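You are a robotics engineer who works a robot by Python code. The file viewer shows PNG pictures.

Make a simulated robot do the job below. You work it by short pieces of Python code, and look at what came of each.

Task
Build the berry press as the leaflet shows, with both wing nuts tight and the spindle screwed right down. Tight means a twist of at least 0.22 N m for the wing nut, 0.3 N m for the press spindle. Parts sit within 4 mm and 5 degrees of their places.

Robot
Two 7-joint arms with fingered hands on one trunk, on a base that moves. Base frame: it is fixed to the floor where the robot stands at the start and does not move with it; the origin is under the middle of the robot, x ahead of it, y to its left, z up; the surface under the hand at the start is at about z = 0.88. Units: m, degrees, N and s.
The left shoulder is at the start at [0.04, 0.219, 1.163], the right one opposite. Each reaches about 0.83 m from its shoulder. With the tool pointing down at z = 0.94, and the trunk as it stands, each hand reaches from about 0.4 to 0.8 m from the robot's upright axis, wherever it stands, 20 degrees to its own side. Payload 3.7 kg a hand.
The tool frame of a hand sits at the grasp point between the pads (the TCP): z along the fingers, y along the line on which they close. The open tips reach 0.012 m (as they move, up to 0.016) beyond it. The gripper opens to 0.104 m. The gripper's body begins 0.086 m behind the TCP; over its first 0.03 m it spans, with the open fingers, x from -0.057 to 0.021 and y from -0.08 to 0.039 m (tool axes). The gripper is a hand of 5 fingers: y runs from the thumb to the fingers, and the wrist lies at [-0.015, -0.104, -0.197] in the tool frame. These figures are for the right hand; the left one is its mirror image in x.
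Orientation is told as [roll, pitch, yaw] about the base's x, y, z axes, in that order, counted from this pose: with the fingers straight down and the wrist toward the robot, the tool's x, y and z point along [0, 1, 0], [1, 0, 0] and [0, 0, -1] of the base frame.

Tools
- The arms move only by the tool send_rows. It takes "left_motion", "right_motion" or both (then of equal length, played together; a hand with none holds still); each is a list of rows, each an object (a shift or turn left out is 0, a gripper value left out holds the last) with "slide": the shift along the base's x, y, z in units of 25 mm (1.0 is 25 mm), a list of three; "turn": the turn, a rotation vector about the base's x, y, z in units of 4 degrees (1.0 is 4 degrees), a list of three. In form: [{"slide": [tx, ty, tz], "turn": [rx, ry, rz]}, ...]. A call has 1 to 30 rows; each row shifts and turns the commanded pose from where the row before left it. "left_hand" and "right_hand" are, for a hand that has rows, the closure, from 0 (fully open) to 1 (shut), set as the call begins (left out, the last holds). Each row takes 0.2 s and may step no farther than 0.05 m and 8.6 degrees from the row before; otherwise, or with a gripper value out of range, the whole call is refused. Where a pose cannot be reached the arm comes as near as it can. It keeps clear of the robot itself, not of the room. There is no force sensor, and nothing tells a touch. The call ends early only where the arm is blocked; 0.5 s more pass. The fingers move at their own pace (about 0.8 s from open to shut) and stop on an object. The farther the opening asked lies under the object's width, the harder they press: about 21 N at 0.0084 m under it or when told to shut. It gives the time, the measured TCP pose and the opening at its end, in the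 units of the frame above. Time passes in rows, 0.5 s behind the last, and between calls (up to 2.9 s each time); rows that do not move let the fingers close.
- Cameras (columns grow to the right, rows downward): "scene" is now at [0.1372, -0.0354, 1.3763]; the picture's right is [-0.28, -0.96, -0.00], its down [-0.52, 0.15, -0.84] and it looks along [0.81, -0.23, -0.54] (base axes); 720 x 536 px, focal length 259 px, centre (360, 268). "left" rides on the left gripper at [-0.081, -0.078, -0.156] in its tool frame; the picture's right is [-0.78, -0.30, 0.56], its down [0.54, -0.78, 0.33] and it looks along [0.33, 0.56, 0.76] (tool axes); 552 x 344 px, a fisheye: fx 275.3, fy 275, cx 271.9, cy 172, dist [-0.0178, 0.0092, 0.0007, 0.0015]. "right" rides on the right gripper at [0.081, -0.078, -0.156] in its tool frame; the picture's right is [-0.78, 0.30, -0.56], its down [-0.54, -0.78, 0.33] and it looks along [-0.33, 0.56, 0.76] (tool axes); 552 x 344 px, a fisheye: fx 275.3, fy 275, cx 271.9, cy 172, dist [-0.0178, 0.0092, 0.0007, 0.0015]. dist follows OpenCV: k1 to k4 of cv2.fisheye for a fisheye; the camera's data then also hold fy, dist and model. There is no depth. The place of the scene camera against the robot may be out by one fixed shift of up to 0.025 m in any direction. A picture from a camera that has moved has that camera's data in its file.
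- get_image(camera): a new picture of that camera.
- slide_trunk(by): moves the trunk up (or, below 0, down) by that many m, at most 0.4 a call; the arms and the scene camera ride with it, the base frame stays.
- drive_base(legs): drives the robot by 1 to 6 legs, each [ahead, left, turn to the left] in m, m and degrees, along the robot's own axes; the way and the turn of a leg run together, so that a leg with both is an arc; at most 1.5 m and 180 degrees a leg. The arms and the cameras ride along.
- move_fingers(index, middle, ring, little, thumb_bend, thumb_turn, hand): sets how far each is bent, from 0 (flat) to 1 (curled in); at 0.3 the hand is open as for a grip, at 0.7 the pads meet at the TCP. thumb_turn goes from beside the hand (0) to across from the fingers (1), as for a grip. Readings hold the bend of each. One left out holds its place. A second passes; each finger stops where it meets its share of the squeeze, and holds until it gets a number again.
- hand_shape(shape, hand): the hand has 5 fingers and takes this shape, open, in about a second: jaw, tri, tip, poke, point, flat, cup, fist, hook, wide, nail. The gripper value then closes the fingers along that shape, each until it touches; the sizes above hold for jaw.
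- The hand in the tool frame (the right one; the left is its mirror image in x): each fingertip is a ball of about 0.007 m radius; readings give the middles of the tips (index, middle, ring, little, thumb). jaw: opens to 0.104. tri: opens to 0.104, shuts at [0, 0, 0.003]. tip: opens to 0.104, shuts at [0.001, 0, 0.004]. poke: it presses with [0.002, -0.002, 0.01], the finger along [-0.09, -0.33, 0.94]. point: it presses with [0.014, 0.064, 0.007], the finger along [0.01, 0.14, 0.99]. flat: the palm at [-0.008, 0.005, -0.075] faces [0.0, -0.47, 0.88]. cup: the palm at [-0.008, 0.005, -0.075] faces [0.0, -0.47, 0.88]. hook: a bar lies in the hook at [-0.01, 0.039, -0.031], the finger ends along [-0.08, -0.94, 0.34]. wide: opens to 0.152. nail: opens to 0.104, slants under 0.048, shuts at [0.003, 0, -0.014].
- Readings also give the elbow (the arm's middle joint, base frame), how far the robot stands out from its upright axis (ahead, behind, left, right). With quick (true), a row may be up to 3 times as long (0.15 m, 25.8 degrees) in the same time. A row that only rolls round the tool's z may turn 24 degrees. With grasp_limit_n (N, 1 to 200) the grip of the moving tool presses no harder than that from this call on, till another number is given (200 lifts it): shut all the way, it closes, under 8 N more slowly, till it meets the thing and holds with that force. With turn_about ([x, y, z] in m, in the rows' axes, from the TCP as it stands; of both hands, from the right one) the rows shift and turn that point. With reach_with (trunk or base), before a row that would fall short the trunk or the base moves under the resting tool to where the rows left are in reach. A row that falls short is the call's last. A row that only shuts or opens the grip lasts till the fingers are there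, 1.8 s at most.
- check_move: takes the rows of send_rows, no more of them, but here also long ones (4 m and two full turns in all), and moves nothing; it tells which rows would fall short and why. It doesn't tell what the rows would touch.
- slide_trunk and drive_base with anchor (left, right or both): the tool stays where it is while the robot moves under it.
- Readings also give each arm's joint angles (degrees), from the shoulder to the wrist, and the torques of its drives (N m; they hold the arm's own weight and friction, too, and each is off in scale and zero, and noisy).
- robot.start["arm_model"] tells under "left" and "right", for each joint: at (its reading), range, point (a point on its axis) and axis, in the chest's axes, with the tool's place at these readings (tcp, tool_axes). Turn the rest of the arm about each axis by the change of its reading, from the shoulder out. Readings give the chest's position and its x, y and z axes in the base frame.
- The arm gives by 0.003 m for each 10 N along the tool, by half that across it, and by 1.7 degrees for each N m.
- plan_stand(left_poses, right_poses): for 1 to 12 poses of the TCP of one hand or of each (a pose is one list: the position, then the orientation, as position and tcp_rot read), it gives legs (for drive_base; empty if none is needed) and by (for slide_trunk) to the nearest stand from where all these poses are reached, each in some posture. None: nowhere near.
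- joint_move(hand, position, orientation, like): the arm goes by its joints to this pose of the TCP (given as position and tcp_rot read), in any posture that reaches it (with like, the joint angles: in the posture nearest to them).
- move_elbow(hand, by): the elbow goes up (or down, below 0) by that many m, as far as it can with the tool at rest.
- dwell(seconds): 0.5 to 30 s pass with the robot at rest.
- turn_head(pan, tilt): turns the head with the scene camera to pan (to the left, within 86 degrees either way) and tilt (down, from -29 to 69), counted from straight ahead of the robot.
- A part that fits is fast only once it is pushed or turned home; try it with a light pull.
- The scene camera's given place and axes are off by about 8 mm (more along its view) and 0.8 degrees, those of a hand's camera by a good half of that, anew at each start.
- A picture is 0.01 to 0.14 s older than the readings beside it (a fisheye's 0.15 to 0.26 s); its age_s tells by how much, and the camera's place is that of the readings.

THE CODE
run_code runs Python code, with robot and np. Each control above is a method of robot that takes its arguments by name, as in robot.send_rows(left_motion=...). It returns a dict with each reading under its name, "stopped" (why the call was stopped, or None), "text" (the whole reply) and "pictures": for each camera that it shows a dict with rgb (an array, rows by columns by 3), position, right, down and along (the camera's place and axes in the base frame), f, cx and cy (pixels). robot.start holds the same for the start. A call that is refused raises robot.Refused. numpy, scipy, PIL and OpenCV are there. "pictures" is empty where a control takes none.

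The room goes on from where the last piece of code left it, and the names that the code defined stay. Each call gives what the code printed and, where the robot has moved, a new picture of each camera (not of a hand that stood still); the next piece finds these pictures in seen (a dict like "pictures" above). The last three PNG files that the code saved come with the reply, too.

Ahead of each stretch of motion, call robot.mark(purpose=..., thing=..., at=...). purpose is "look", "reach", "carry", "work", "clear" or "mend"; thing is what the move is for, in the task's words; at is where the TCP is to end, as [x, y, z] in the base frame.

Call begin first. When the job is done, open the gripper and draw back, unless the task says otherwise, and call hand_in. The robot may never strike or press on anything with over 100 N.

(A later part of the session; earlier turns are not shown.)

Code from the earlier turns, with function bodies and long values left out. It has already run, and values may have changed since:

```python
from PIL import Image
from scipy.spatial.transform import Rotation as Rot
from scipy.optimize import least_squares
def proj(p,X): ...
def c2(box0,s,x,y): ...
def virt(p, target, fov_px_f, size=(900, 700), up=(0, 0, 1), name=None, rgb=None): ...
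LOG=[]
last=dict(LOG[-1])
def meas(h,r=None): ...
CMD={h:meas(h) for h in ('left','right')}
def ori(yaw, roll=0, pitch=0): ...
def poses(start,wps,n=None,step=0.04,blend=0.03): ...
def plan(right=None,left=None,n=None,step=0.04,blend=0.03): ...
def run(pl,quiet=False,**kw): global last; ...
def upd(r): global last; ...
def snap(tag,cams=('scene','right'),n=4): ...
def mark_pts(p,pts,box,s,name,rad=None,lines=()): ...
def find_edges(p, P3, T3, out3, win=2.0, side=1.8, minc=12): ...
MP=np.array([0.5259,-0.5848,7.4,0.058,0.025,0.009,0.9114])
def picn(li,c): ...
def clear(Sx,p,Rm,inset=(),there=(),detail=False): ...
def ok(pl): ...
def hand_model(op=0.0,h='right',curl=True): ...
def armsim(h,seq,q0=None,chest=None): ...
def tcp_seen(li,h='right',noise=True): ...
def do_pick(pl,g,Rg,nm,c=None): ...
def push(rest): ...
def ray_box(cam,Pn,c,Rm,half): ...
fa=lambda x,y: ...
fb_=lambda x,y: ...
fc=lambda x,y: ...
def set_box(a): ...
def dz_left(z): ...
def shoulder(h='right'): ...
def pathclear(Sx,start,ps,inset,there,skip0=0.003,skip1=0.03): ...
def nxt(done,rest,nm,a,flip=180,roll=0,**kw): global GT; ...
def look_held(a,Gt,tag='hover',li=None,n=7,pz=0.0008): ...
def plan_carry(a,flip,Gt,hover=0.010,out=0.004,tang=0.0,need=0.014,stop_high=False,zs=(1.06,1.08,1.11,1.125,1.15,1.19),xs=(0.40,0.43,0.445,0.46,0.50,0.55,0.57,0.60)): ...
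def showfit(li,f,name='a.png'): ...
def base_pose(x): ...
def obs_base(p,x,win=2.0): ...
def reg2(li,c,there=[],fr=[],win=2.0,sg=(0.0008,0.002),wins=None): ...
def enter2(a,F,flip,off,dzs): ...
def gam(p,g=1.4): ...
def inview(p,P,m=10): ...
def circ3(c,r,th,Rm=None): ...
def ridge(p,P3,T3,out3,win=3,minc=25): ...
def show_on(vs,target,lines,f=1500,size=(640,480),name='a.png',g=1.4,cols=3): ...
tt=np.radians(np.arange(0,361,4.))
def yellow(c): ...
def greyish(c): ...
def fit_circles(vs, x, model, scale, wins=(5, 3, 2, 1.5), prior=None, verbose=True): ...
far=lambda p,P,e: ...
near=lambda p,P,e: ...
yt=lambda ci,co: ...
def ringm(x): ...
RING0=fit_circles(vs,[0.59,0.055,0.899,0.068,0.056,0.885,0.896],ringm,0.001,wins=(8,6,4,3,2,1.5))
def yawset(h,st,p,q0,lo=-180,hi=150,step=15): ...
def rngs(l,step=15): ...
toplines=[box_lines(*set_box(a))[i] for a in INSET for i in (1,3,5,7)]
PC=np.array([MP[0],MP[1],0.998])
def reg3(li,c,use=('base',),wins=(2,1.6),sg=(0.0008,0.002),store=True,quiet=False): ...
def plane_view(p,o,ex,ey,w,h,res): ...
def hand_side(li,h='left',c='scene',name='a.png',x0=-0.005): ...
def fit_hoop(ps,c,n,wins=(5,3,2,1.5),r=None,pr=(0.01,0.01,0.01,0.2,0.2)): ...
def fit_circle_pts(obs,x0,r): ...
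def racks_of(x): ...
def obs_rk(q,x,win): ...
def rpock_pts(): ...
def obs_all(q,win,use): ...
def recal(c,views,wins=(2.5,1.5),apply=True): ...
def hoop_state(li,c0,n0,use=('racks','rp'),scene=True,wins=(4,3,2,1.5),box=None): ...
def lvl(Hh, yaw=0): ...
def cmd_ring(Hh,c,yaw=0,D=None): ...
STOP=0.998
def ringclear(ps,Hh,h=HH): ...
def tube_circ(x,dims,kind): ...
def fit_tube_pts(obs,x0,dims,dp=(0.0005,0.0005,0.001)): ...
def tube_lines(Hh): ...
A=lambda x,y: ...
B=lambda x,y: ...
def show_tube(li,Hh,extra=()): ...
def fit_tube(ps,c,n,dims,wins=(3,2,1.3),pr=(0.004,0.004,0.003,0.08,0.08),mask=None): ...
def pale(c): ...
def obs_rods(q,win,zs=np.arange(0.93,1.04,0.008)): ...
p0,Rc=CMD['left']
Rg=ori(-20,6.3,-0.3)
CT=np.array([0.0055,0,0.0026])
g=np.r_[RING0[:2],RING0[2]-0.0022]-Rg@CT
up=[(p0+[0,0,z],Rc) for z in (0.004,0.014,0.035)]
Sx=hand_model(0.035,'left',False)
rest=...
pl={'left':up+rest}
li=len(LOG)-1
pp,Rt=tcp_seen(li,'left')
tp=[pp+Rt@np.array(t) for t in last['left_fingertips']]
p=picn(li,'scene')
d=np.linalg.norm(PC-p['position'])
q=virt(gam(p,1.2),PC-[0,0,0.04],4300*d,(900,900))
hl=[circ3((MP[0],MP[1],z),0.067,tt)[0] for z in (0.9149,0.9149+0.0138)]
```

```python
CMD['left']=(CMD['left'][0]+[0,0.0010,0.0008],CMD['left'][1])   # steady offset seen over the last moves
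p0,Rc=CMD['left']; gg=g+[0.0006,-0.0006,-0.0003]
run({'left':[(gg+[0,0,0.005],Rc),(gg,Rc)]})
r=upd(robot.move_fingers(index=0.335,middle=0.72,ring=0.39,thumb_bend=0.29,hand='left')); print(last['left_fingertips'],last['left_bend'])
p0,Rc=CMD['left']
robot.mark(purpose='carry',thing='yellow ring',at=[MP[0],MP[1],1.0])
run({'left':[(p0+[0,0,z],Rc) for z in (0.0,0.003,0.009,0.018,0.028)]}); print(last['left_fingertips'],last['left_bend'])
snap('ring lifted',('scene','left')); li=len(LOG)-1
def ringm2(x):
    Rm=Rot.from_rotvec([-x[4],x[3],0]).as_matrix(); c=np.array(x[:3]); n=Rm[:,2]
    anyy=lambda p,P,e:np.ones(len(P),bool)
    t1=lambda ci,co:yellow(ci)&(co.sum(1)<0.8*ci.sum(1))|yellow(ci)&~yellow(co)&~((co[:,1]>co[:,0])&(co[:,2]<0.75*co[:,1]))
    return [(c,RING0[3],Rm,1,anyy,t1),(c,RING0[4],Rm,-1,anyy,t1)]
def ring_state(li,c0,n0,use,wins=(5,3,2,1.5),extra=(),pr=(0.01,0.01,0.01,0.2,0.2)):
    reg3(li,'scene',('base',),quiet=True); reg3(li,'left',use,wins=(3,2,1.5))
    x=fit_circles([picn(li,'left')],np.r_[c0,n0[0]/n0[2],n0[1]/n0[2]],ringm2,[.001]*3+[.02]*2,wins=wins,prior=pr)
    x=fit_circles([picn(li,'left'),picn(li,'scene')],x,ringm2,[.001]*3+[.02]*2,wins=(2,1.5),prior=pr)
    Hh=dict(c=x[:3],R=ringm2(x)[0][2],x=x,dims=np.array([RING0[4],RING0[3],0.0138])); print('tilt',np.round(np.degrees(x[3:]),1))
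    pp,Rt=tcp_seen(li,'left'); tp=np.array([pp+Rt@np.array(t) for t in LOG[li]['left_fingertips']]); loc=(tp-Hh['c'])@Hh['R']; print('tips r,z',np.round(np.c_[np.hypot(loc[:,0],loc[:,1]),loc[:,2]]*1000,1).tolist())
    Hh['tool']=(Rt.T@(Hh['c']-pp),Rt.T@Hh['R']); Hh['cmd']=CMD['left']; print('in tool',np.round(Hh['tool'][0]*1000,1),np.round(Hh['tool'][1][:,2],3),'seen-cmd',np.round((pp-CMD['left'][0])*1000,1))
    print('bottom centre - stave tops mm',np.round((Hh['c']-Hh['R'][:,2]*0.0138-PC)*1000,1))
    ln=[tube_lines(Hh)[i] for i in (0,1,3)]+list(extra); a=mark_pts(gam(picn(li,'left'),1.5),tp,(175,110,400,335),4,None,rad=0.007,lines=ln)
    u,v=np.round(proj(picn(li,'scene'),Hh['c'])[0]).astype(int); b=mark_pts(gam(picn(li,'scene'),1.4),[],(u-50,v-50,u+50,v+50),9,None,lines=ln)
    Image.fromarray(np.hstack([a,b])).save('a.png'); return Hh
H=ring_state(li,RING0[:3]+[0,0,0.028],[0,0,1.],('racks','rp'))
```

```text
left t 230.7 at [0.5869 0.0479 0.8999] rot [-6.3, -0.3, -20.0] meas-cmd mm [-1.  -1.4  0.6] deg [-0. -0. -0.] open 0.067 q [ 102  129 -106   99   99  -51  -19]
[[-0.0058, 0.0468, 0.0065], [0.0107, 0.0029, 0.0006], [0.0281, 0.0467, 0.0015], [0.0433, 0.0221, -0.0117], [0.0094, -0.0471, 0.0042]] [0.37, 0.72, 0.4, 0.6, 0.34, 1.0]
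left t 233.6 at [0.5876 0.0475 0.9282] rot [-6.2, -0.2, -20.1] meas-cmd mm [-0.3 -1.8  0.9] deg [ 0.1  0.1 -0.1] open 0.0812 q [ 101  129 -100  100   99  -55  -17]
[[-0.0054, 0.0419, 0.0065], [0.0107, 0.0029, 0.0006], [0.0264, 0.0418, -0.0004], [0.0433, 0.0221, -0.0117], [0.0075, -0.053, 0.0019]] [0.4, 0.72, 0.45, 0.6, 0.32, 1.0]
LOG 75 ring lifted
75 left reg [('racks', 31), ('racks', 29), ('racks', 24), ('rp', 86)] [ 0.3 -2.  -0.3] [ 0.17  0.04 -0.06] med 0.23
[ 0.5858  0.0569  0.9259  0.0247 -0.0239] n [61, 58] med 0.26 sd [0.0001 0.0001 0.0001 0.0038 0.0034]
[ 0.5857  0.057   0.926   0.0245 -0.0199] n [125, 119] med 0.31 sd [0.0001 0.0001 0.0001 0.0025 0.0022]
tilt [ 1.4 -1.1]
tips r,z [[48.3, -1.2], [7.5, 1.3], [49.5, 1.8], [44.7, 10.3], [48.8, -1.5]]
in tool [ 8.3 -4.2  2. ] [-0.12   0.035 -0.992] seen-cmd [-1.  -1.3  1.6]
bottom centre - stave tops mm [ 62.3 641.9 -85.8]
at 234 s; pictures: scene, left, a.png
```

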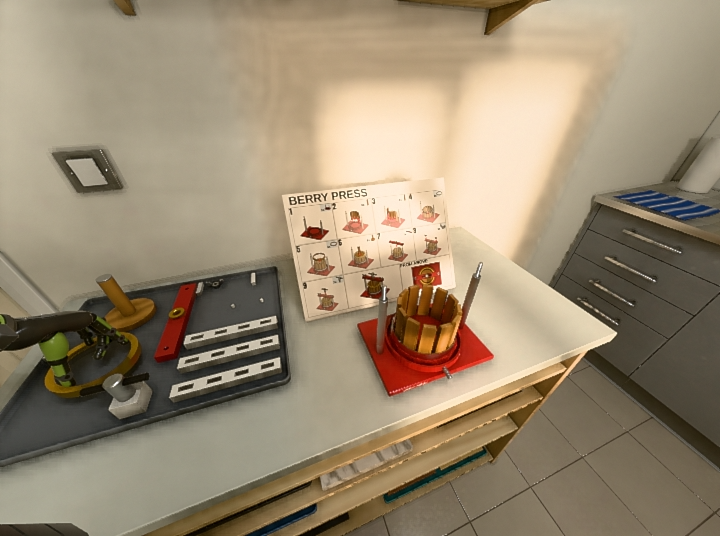

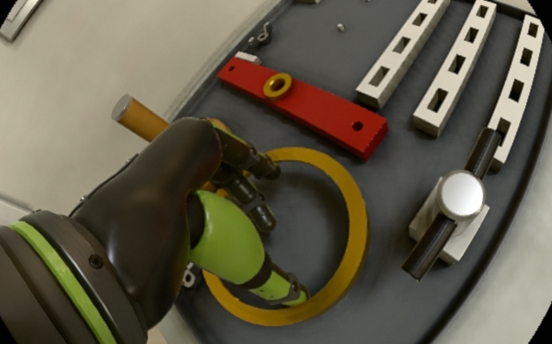

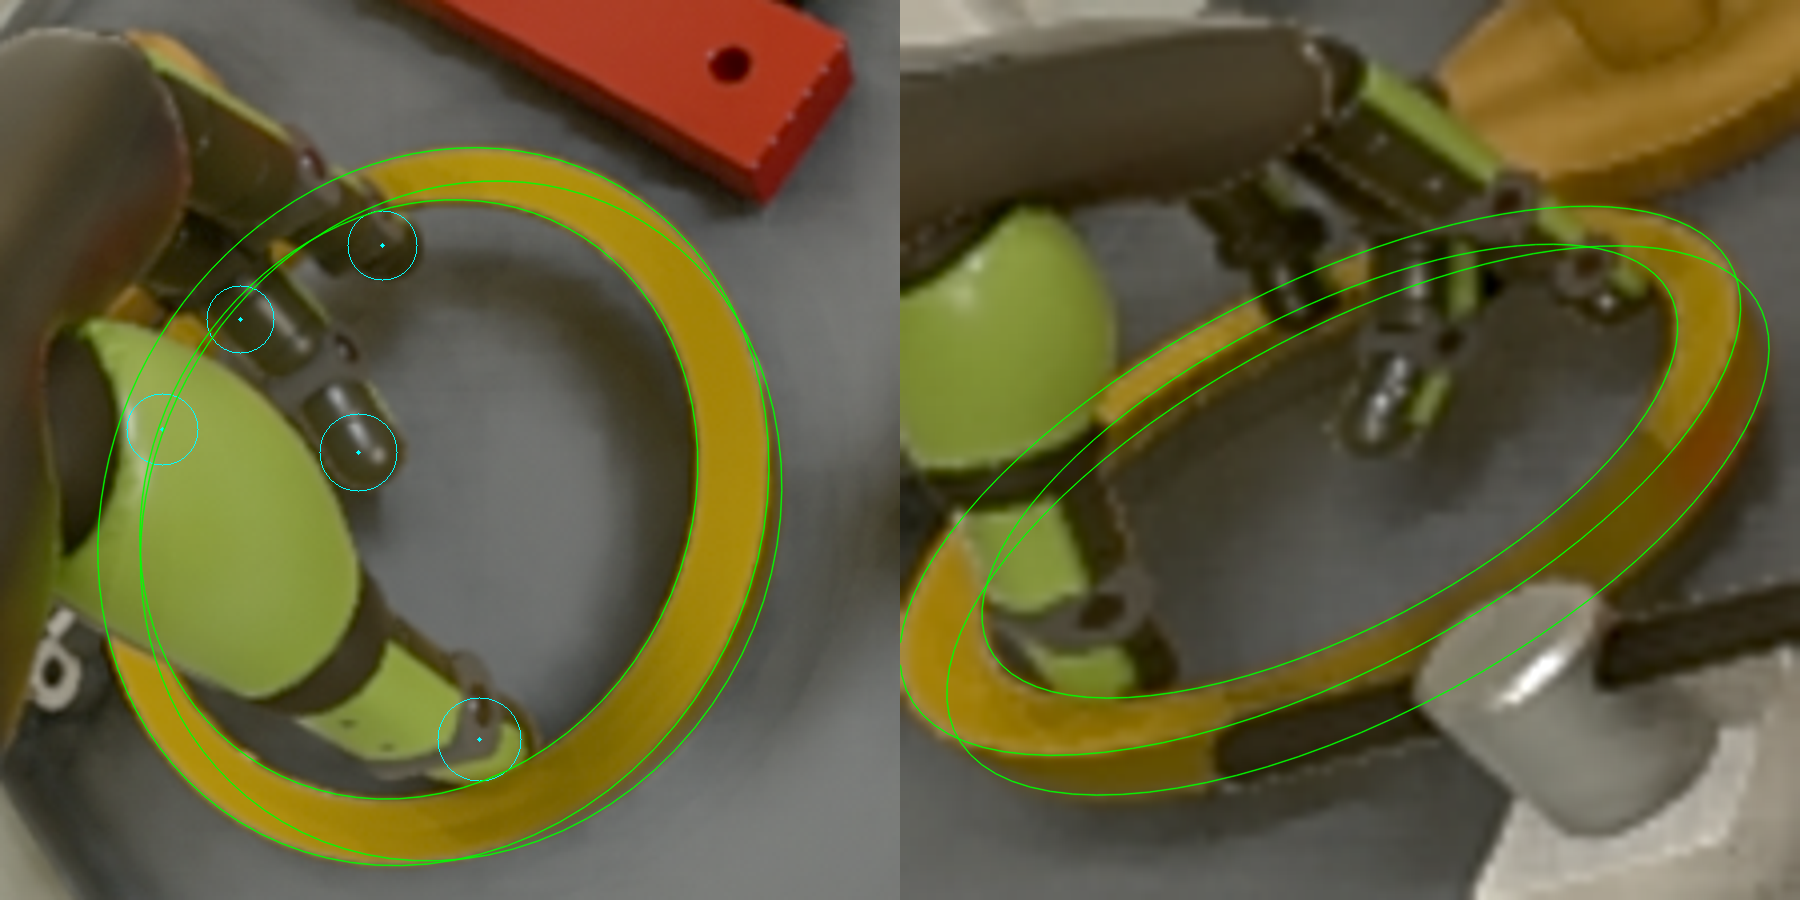

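```python
wp=[cmd_ring(H,c) for c in ((0.59,0.052,1.02),(0.575,-0.15,1.10),(0.535,-0.46,1.122),(MP[0],MP[1],1.118),(MP[0],MP[1],1.07),(MP[0],MP[1],STOP+0.0138+0.006))]
pl=plan(left=wp,step=0.036,blend=0.035); print(len(pl['left']),ringclear(pl['left'],H))
assert ok(pl)
run(pl); print(last['left_fingertips'],last['left_bend'])
snap('ring hover',('scene','left')); li=len(LOG)-1
_oa2=obs_all
def obs_all(q,win,use):
    out=_oa2(q,win,use)
    if 'rods' in use: out+=obs_rods(q,win)
    return out
pp,Rt=tcp_seen(li,'left'); H=ring_state(li,pp+Rt@H['tool'][0],Rt@H['tool'][1][:,2],('base','rods'),wins=(4,3,2,1.5),extra=toplines)
```

```text
26 [ 24.6 116.1]
left t 239.9 at [ 0.5235 -0.5926  1.0199] rot [-6.6, -2.2, -19.8] meas-cmd mm [-1.8 -0.3  0.5] deg [ 0.2 -0.3  0.2] open 0.0817 q [ 88  27 -77 106  51 -96  89]
[[-0.0047, 0.0417, 0.0073], [0.0107, 0.0029, 0.0006], [0.0264, 0.0418, -0.0004], [0.0433, 0.0221, -0.0117], [0.0085, -0.0544, 0.0024]] [0.4, 0.72, 0.45, 0.6, 0.32, 1.0]
LOG 76 ring hover
76 left reg [('base', 61), ('rod', 14), ('rod', 10), ('rod', 8), ('rod', 14)] [ 1.4 -1.4 -0.9] [0.16 0.04 0.01] med 0.33
[ 0.5233 -0.5849  1.0174  0.0036 -0.012 ] n [29, 42] med 0.31 sd [0.0001 0.0001 0.0003 0.0056 0.0042]
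[ 0.5236 -0.5846  1.017  -0.0068 -0.0134] n [66, 84] med 0.63 sd [0.0001 0.0001 0.0002 0.0044 0.0036]
tilt [-0.4 -0.8]
tips r,z [[47.8, -0.9], [7.0, 2.3], [49.0, 2.6], [44.1, 10.9], [50.5, -1.3]]
in tool [ 9.  -3.9  2.9] [-0.132  0.037 -0.991] seen-cmd [-1.1 -1.7  1.7]
bottom centre - stave tops mm [0.6 0.2 5.2]
at 240 s; pictures: scene, left, a.png
```

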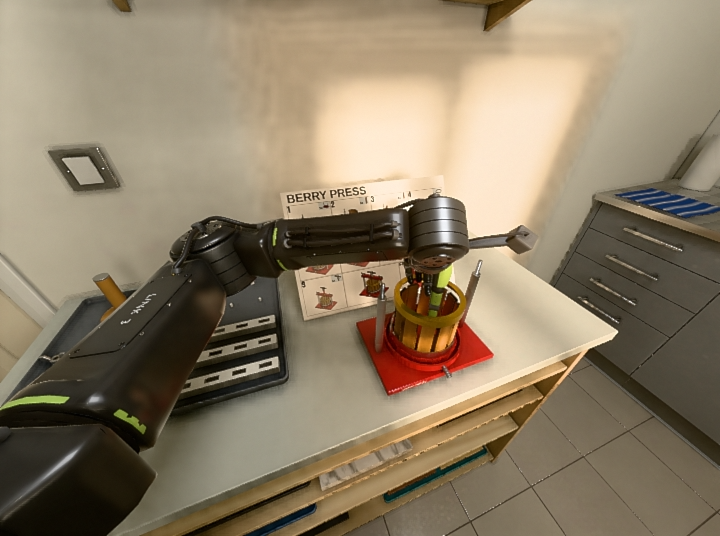

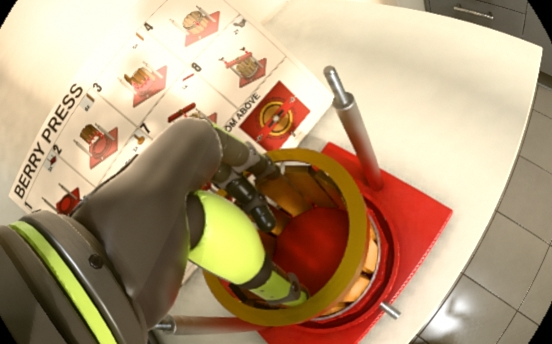

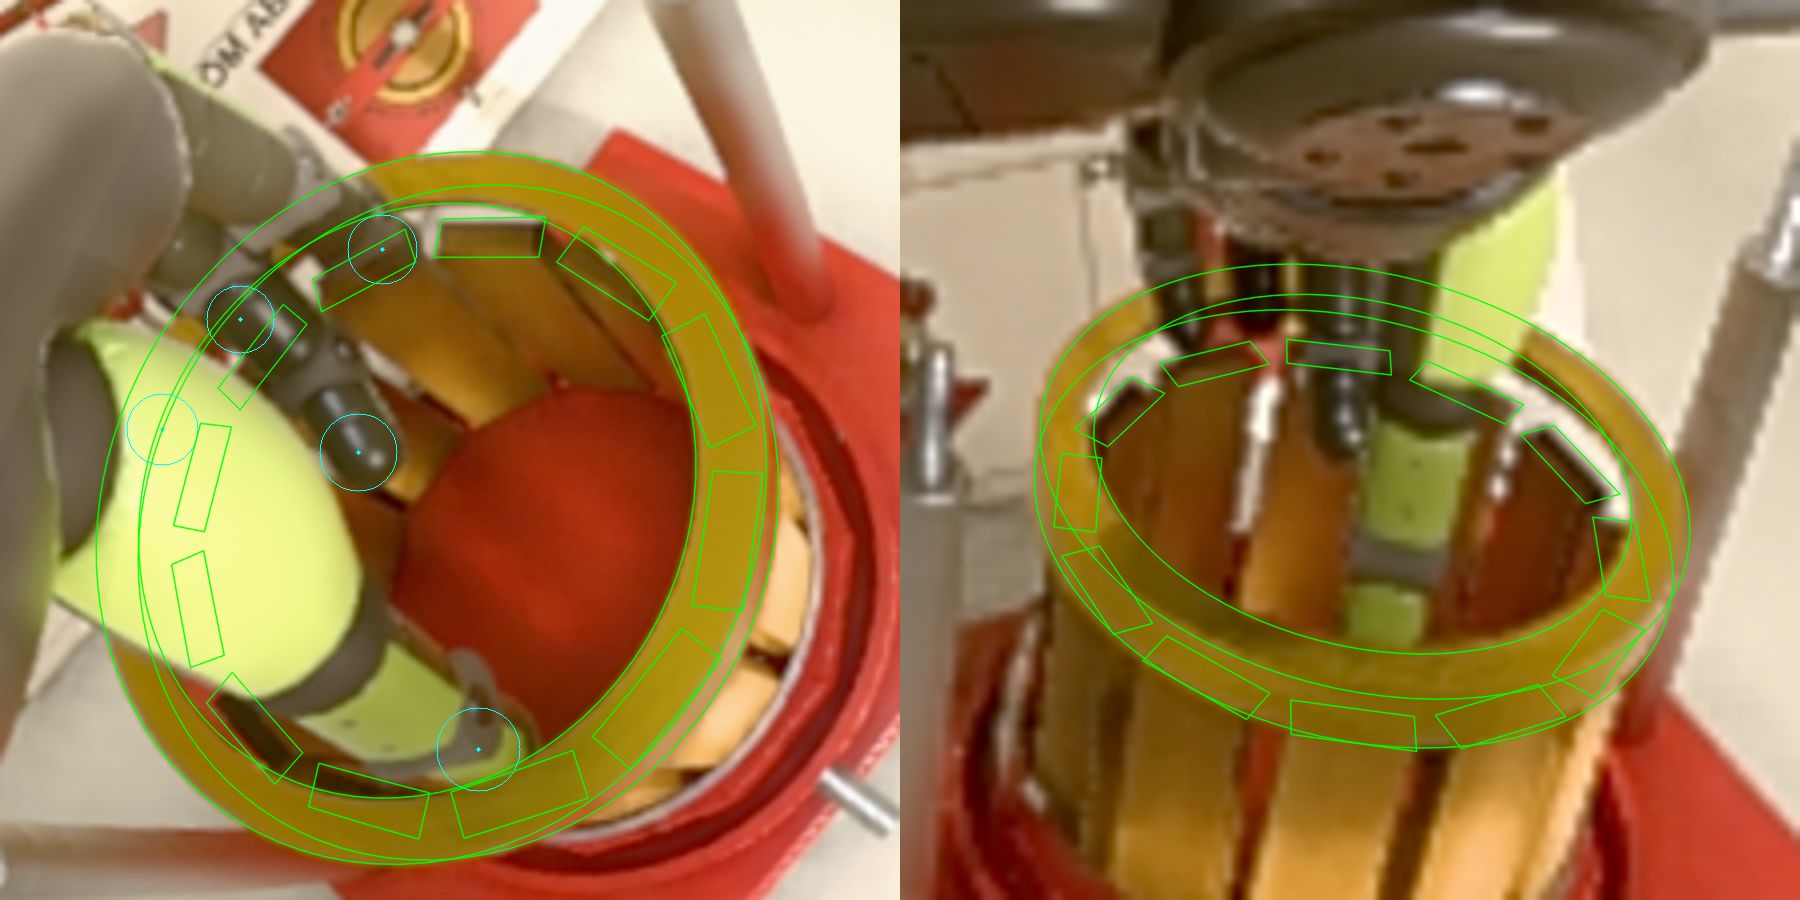

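```python
RD=[0.0556,0.0671,0.0138]
def fit_ring(ps,c,n,wins=(2,1.5,1.2),pr=(0.003,0.003,0.003,0.05,0.05)):
    th=np.radians(np.arange(0,360,2.5)); x=np.r_[c,n[0]/n[2],n[1]/n[2]]; x0=x.copy()
    def cir(x,kind):
        return tube_circ(x,[RD[0],RD[1],0.003] if kind=='bi' else RD,kind)
    for win in wins:
        E=[]
        for p in ps:
            for kind,sg,sel in (('to',1,far),('ti',-1,near),('bi',-1,far),('bo',1,near)):
                cc,r,Rm=cir(x,kind); P,t,e=circ3(cc,r,th,Rm); k=sel(p,P,e)&(np.abs(np.sum((p['position']-P)*e,1))>0.01)
                if not k.any(): continue
                tg,nn,ci,co,o=find_edges(p,P[k],t[k],e[k]*sg,win if p.get('model') else min(win,1.6),minc=14,side=1.5)
                o&=(ci[:,1]/(ci[:,0]+1e-6)>0.66)&(ci[:,1]<ci[:,0]*1.0)&(ci[:,2]<0.45*ci[:,0])
                if o.any(): E.append((p,kind,th[k][o],tg[o],nn[o]))
        def rs(x):
            out=[]
            for p,kind,t,tg,nn in E:
                cc,r,Rm=cir(x,kind); rr=np.sum((proj(p,circ3(cc,r,t,Rm)[0])-tg)*nn,1); out.append(np.sign(rr)*np.sqrt(np.log1p((rr/max(0.45,win/4))**2)))
            return np.concatenate(out+[(x-x0)/np.array(pr)])
        s=least_squares(rs,x,x_scale=[.001]*3+[.02]*2); x=s.x
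    Rm=tube_circ(x,RD,'to')[2]
    print('top centre - press',np.round((x[:3]-PC)*1000,1),'tilt',np.round(np.degrees(x[3:]),1),'n',[(e[1],len(e[2])) for e in E],'med',round(float(np.median(np.abs(s.fun))),2))
    return dict(c=x[:3],R=Rm,dims=np.array(RD),x=x)
for cams in (['left'],['scene'],['left','scene']): H2=fit_ring([picn(li,c) for c in cams],H['c'],H['R'][:,2])
show_tube(li,H2)
```

```text
top centre - press [-0.1 -0.3 19.6] tilt [ 0.7 -0.5] n [('to', 38), ('ti', 40), ('bi', 18), ('bo', 4)] med 0.33
top centre - press [ 0.4  1.4 20.5] tilt [ 0.1 -0.5] n [('to', 59), ('ti', 53), ('bi', 27), ('bo', 47)] med 0.47
top centre - press [ 0.3  0.  19.2] tilt [-0.4 -0.6] n [('to', 41), ('ti', 38), ('bi', 20), ('bo', 4), ('to', 56), ('ti', 50), ('bi', 27), ('bo', 46)] med 0.71
tips r,z [[48.0, -1.2], [7.2, 2.1], [49.1, 2.4], [44.3, 10.7], [50.3, -1.4]]
in tool [ 8.9 -4.1  2.7] [-0.129  0.034 -0.991] seen-cmd [-1.1 -1.7  1.7]
bottom centre - stave tops mm [0.4 0.1 5.4]
at 240 s; pictures: a.png
```

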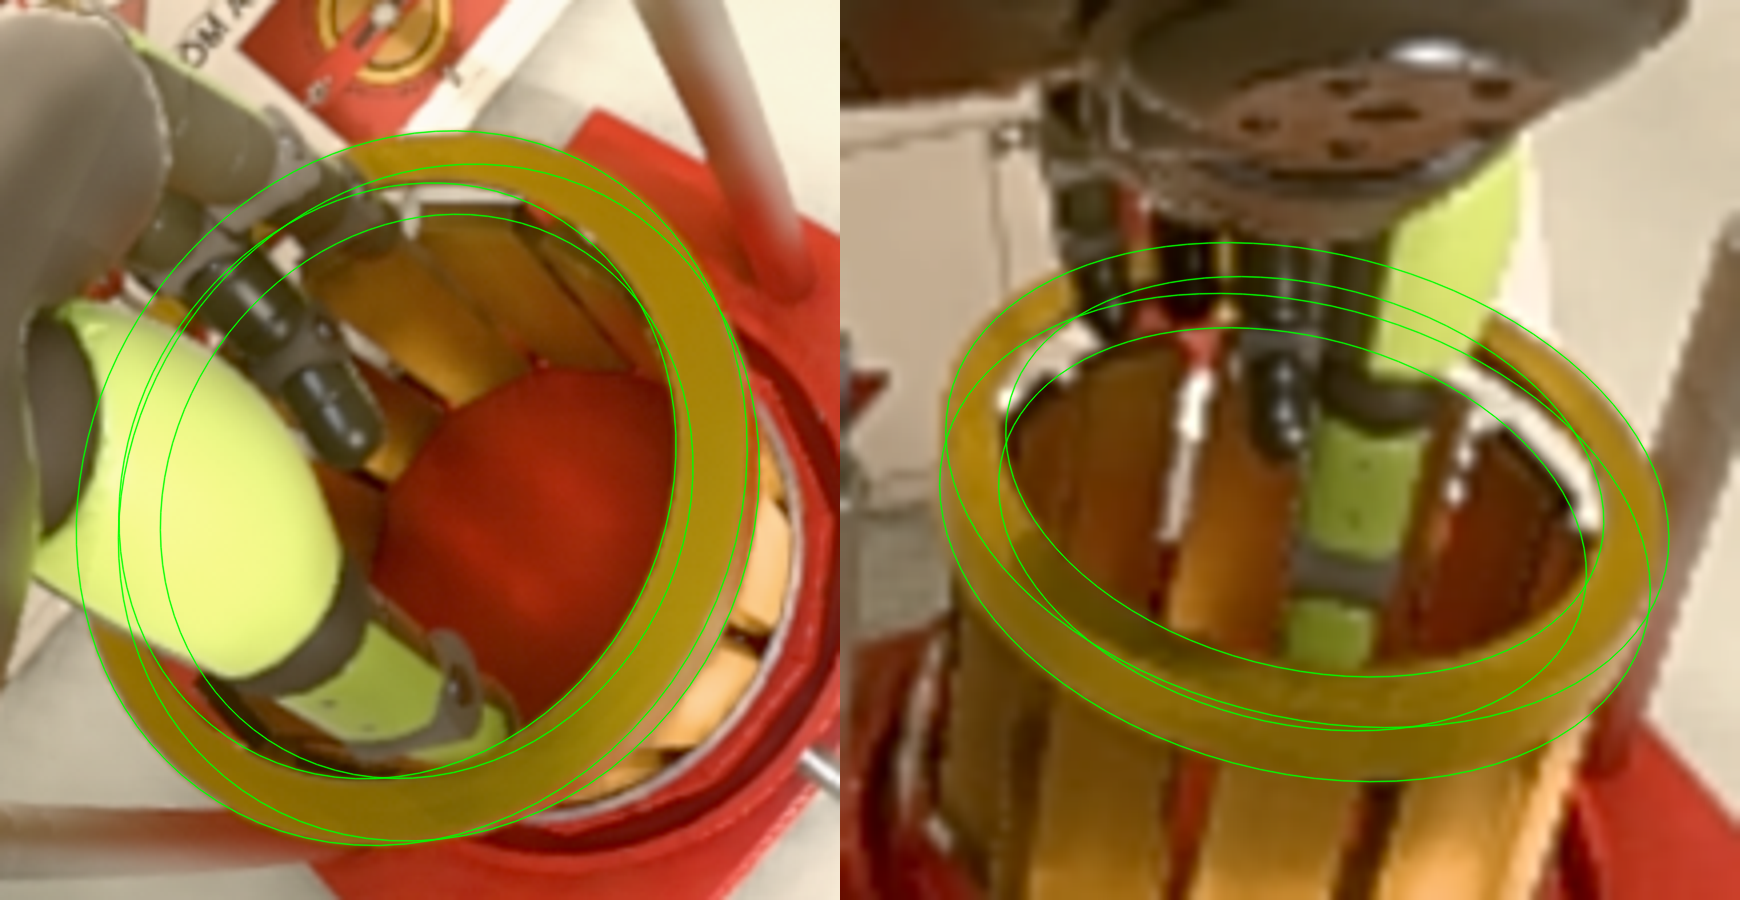

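```python
H=H2; H['c']=PC+[0.0003,0.0005,0.0198]
w=[cmd_ring(H,(MP[0],MP[1],STOP+0.0138+z)) for z in (0.003,0.0005,-0.002,-0.0055,-0.0088)]
run({'left':w}); print(last['left_fingertips'],last['left_bend'])
snap('ring on',('scene','left')); li=len(LOG)-1
reg3(li,'scene',('base',),quiet=True); reg3(li,'left',('base','rods'),wins=(4,3,2,1.5))
pm,Rm_=meas('left'); c0=pm+Rm_@H['tool'][0]
for cams in (['left'],['scene'],['left','scene']): H2=fit_ring([picn(li,c) for c in cams],c0,[0,0,1.],wins=(3,2,1.5,1.2))
show_tube(li,H2)
```

```text
left t 241.4 at [ 0.5229 -0.5946  1.0111] rot [-7.2, -1.3, -19.8] meas-cmd mm [-2.1 -1.8  6.5] deg [0.5 0.3 0.1] open 0.0816 q [ 86  27 -77 106  51 -95  89]
[[-0.0047, 0.0417, 0.0073], [0.0107, 0.0029, 0.0006], [0.0271, 0.0401, -0.0003], [0.0433, 0.0221, -0.0117], [0.0074, -0.0536, 0.003]] [0.4, 0.72, 0.45, 0.6, 0.33, 1.0]
LOG 77 ring on
77 left reg [('base', 61), ('rod', 14), ('rod', 9), ('rod', 8), ('rod', 14)] [ 0.2  0.5 -0.6] [-0.   -0.09  0.03] med 0.21
top centre - press [-3.1  0.5 12.5] tilt [0.5 0.9] n [('to', 23), ('ti', 39), ('bi', 42), ('bo', 9)] med 0.49
top centre - press [-1.5  1.5 11.5] tilt [0.9 0.1] n [('to', 56), ('ti', 48), ('bi', 52), ('bo', 44)] med 0.53
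top centre - press [-2.7  0.7 11.9] tilt [-0.2  0.4] n [('to', 24), ('ti', 38), ('bi', 41), ('bo', 10), ('to', 39), ('ti', 47), ('bi', 51), ('bo', 42)] med 0.8
tips r,z [[48.6, -4.1], [8.0, 0.1], [48.6, -0.4], [44.9, 8.7], [48.8, -2.9]]
in tool [ 8.4 -4.8  0.8] [-0.12   0.018 -0.993] seen-cmd [-2.9 -0.6  7.2]
bottom centre - stave tops mm [-2.7  0.6 -1.9]
at 241 s; pictures: scene, left, a.png
```

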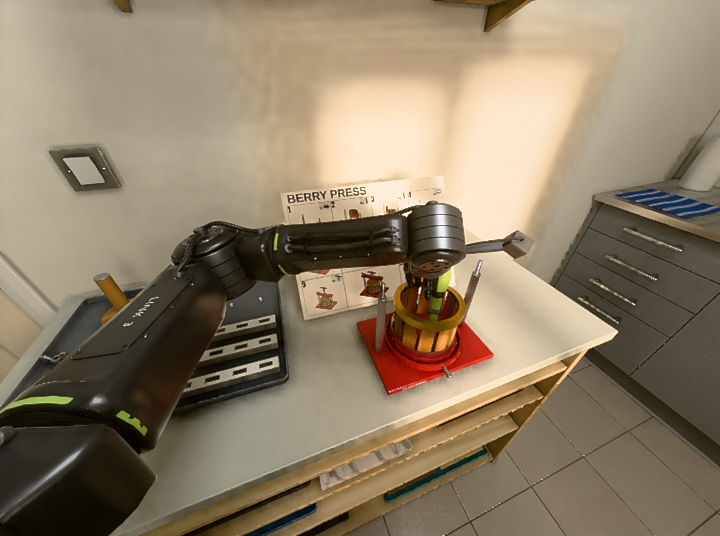

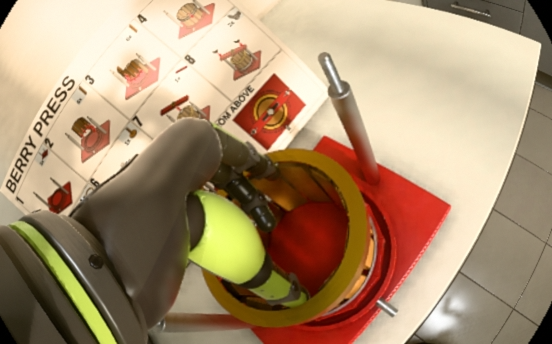

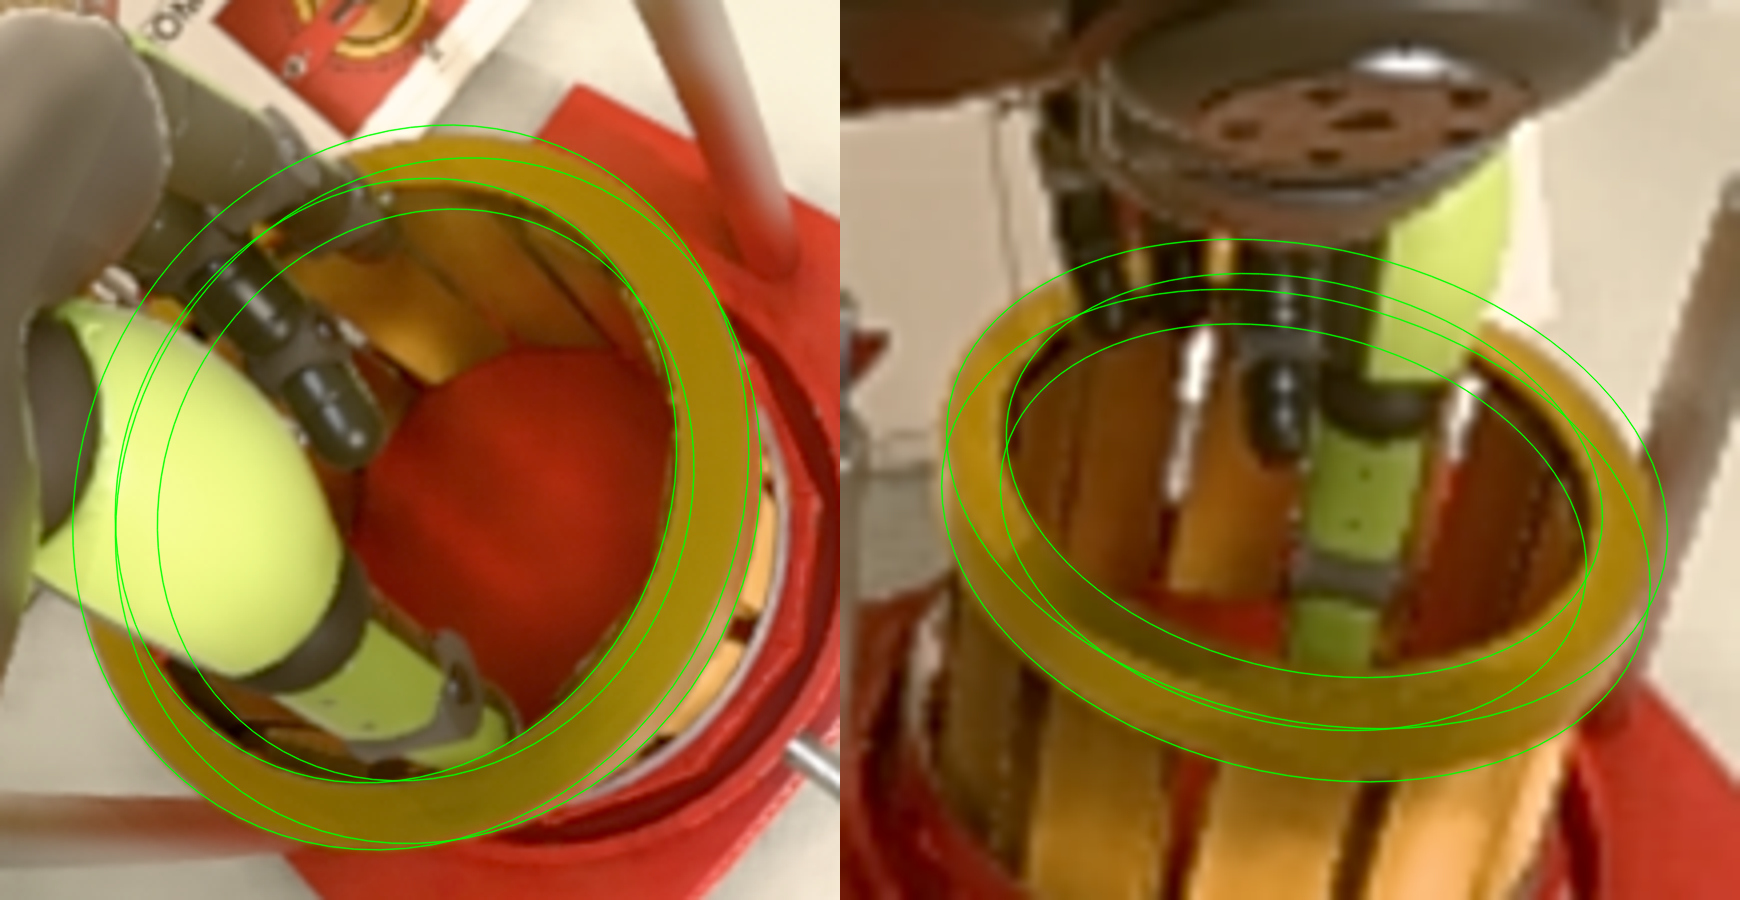

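```python
pl_,ps_=picn(li,'left'),picn(li,'scene')
mark_pts(gam(pl_,1.9),[],(190,135,385,335),6,'a.png'); mark_pts(gam(ps_,1.6),[],(385,265,475,345),14,'b.png')
Image.fromarray(np.hstack([mark_pts(gam(picn(l,'left'),2.6),[],(255,140,375,230),7,None) for l in (74,75)]+[])).save('c.png')
```

```text
at 241 s; pictures: a.png, b.png, c.png
```

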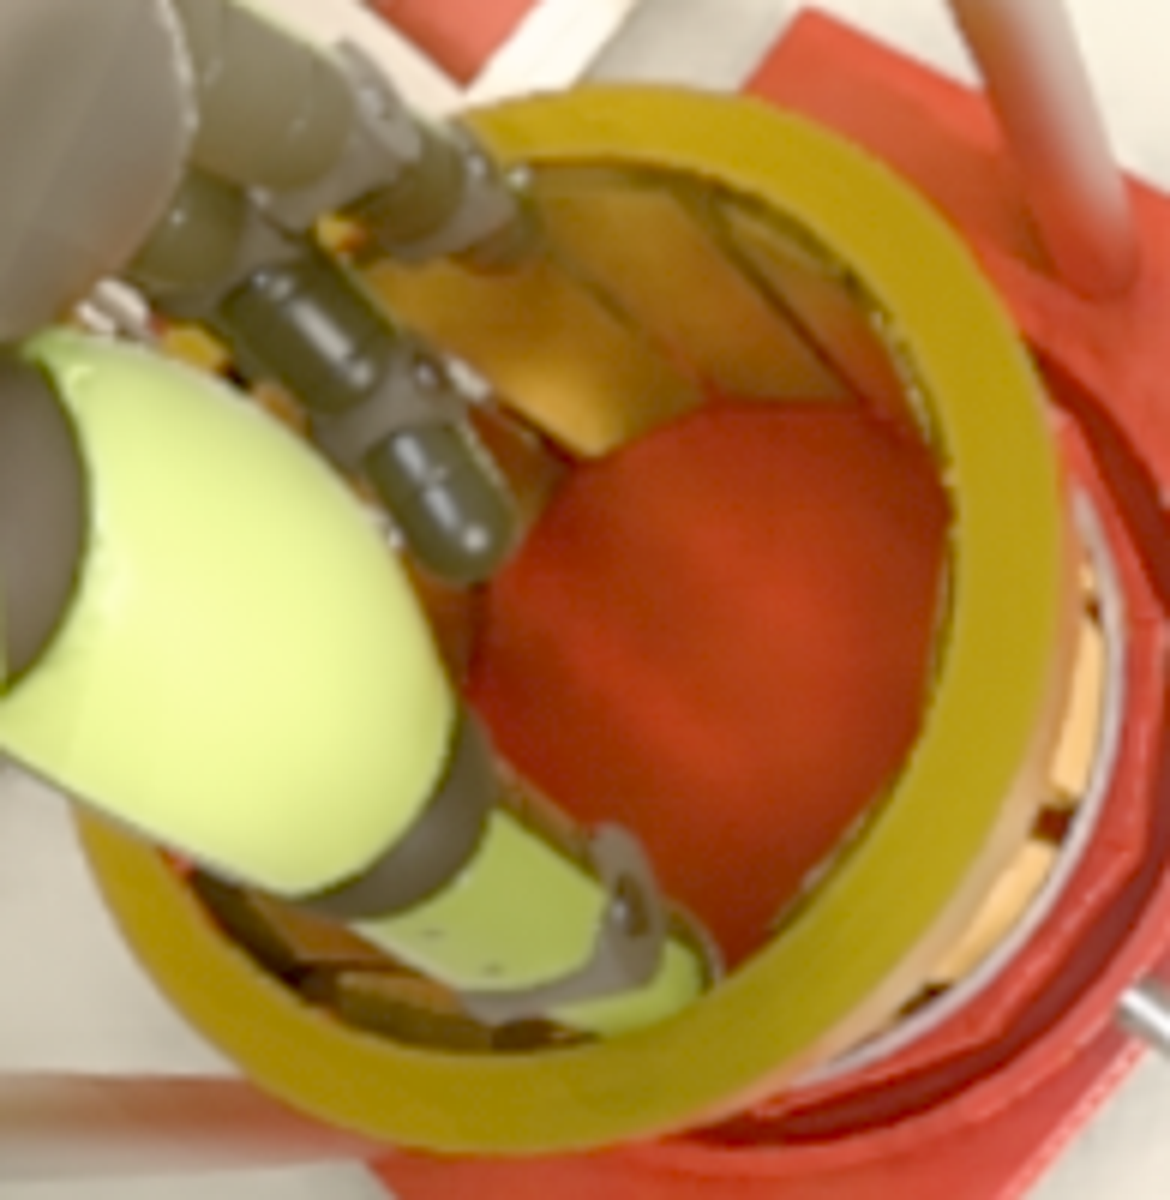

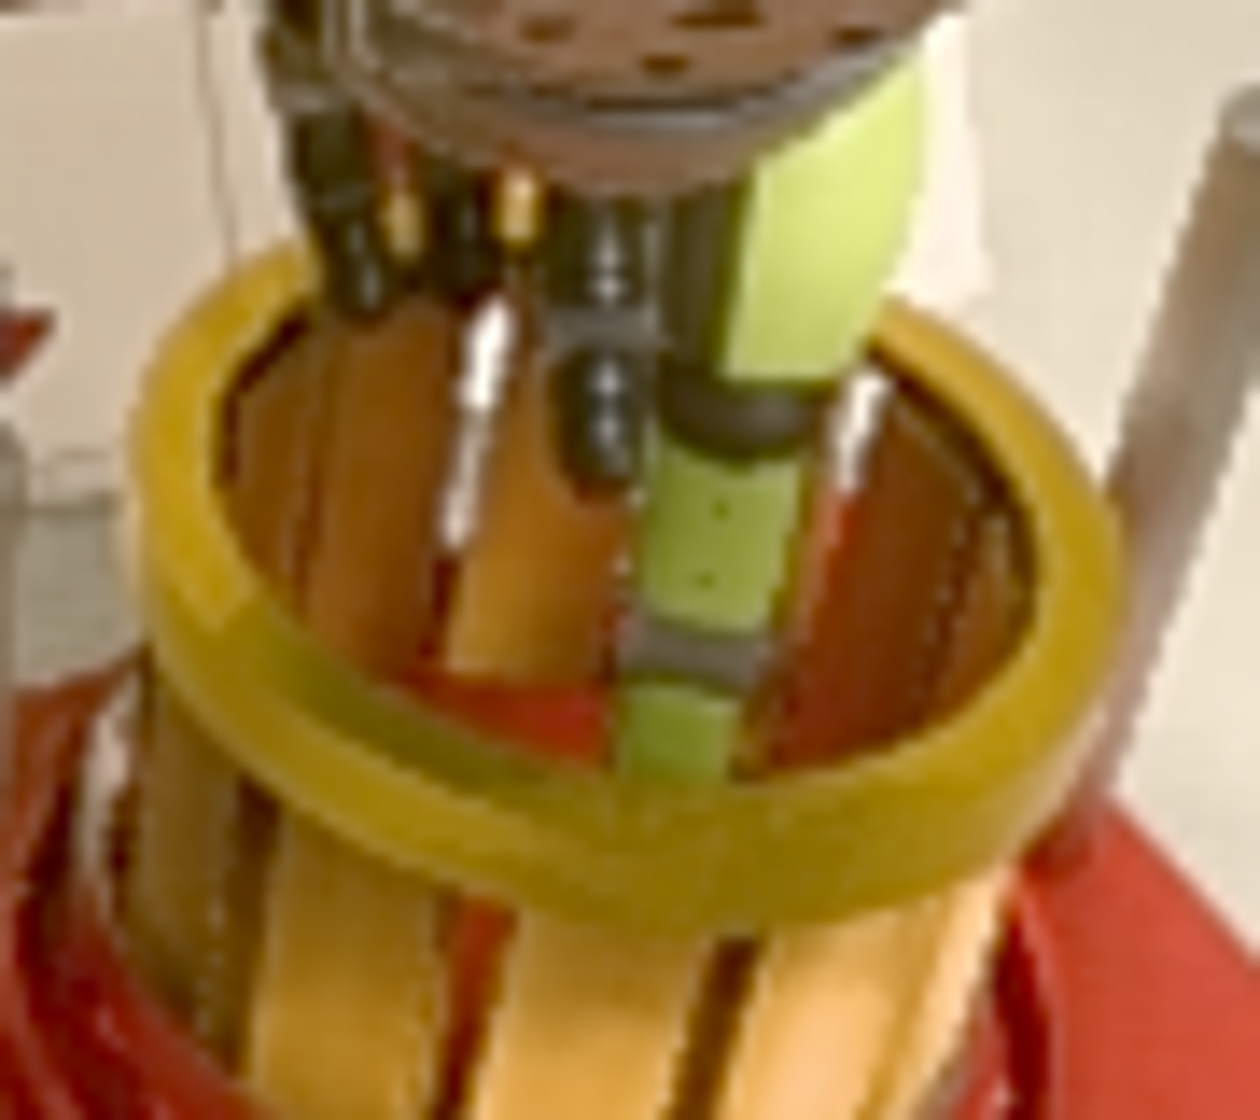

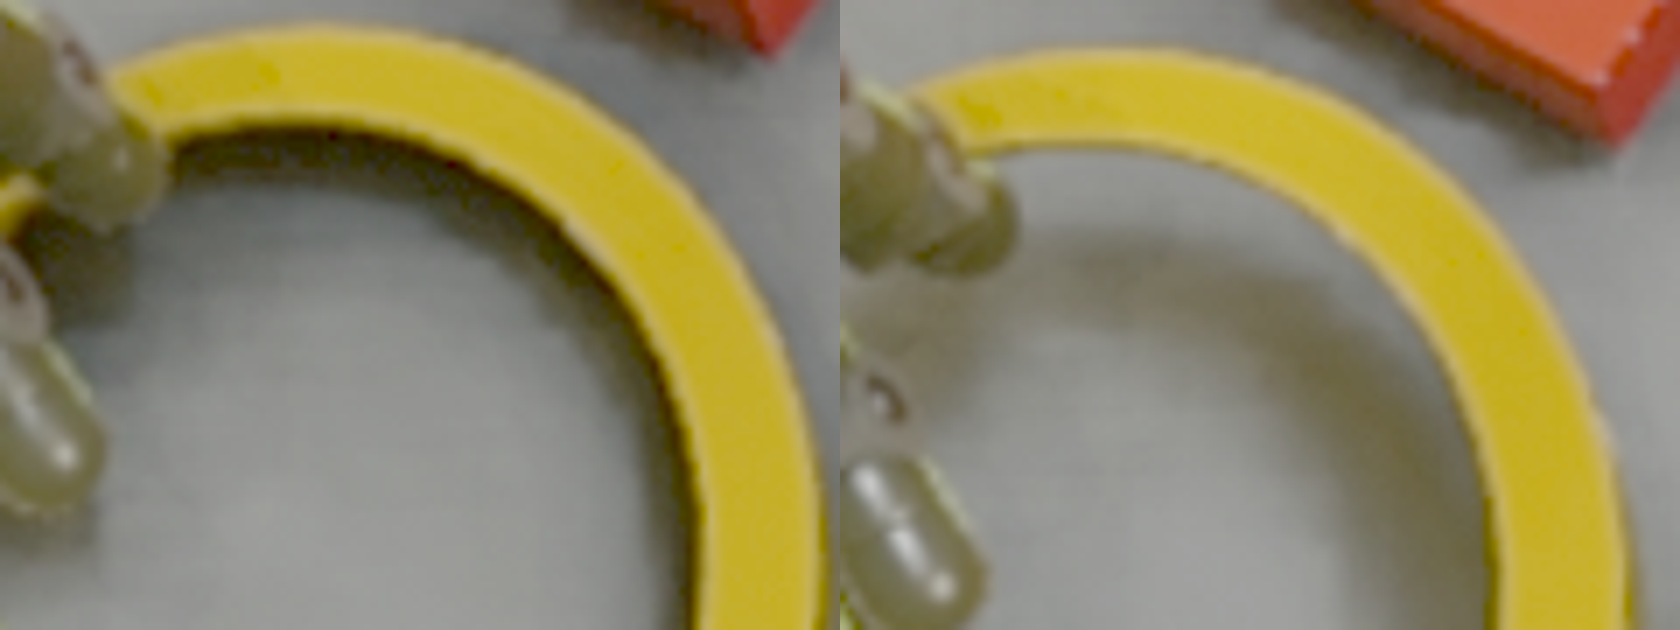

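```python
A=lambda x,y:c2((190,135),6,x,y); B=lambda x,y:c2((385,265),14,x,y)
oL=[(pl_,'to',A(*q)) for q in [(480,103),(560,88),(650,83),(750,97),(850,135),(930,200),(78,820),(110,900),(170,995),(250,1080),(340,1130),(480,1156)]]
oL+=[(pl_,'ti',A(*q)) for q in [(955,560),(945,660),(915,760),(860,850),(790,925),(560,153),(650,161),(750,198),(850,273),(910,350),(165,860),(210,927),(280,992),(380,1040),(480,1055)]]
oS=[(ps_,'to',B(*q)) for q in [(300,240),(220,280),(160,345),(130,440),(900,295),(980,345),(1060,430),(1110,510)]]
oS+=[(ps_,'ti',B(*q)) for q in [(240,575),(330,660),(450,722),(600,772),(750,783),(870,755),(980,680)]]
oS+=[(ps_,'bo',B(*q)) for q in [(160,660),(250,775),(350,845),(480,898),(620,925),(750,932),(870,905),(980,860)]]
for o in (oL,oS,oL+oS):
    H2=fit_tube_pts(o,[MP[0],MP[1],1.008,0,0],RD,dp=(0.0003,0.0003,0.001)); print(np.round((H2['c']-PC)*1000,1))
show_tube(li,H2,extra=toplines)
pp,Rt=tcp_seen(li,'left'); tp=np.array([pp+Rt@np.array(t) for t in LOG[li]['left_fingertips']])-PC
print(np.round(np.c_[np.hypot(tp[:,0],tp[:,1])*1000,np.degrees(np.arctan2(tp[:,1],tp[:,0]))-MP[2],tp[:,2]*1000],1))
print(LOG[76]['left_joint torques'],LOG[77]['left_joint torques'])
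```

```text
res [ 0.4 -0.9 -0.9 -0.1  1.6  1.   0.  -1.3 -1.9  0.4  0.9 -0.3 -0.5  0.3  1.4  0.2 -1.1  2.4  0.3 -1.8 -1.8  0.   1.1  0.5  0.2 -0.2 -0.5  0.  -0.   0. ]
dims [0.0556 0.0671 0.0138] c [ 0.5201 -0.584   1.0087] tilt [2.2 0.3]
[-3.   0.7 10.7]
res [-0.4  0.6  0.2 -0.6 -0.3  0.2 -0.4  0.7  1.2 -0.3 -1.7 -0.3  0.7  0.2 -0.7 -1.   0.3  0.7  0.4 -0.1  0.6 -0.7  0.  -0.2  0.1  0.8]
dims [0.0556 0.0671 0.0146] c [ 0.5262 -0.5851  1.0041] tilt [1.5 0.4]
[ 3.1 -0.5  6.1]
res [ 0.7 -0.6 -0.6  0.2  1.9  1.4 -0.7 -2.  -2.4  0.2  1.   0.4  0.3  1.3  2.5  1.5  0.2  2.3  0.2 -1.9 -1.8  0.2  0.3 -0.2 -0.2 -0.1  0.1  1.4  2.3  1.7  0.4
 -0.3 -0.4 -2.3 -2.6  1.5 -0.3 -2.  -1.2 -1.  -2.6 -5.  -0.2  1.   1.3  0.7 -0.3 -0.3 -2.5 -3.1  1.   0.7 -0.3]
dims [0.0559 0.0673 0.0135] c [ 0.5208 -0.5838  1.0081] tilt [ 2.6 -0.1]
[-2.3  0.8 10.1]
tips r,z [[48.4, -0.2], [7.6, 2.2], [48.1, 3.7], [44.1, 12.0], [49.0, -3.5]]
in tool [ 8.9 -4.5  2.5] [-0.111  0.065 -0.992] seen-cmd [-2.9 -0.6  7.2]
bottom centre - stave tops mm [-2.9  0.8 -3.3]
[[ 46.1 -45.2   8.1]
 [  5.3  -5.6  12. ]
 [ 46.   -3.8  11.7]
 [ 43.1  28.9  20.5]
 [ 51.5 154.4   8.7]]
[15.6, 0.63, 8.98, 0.13, -0.79, 0.31, -0.04] [12.29, -0.83, 4.32, 0.52, -0.07, 0.09, -0.11]
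at 241 s; pictures: a.png
```

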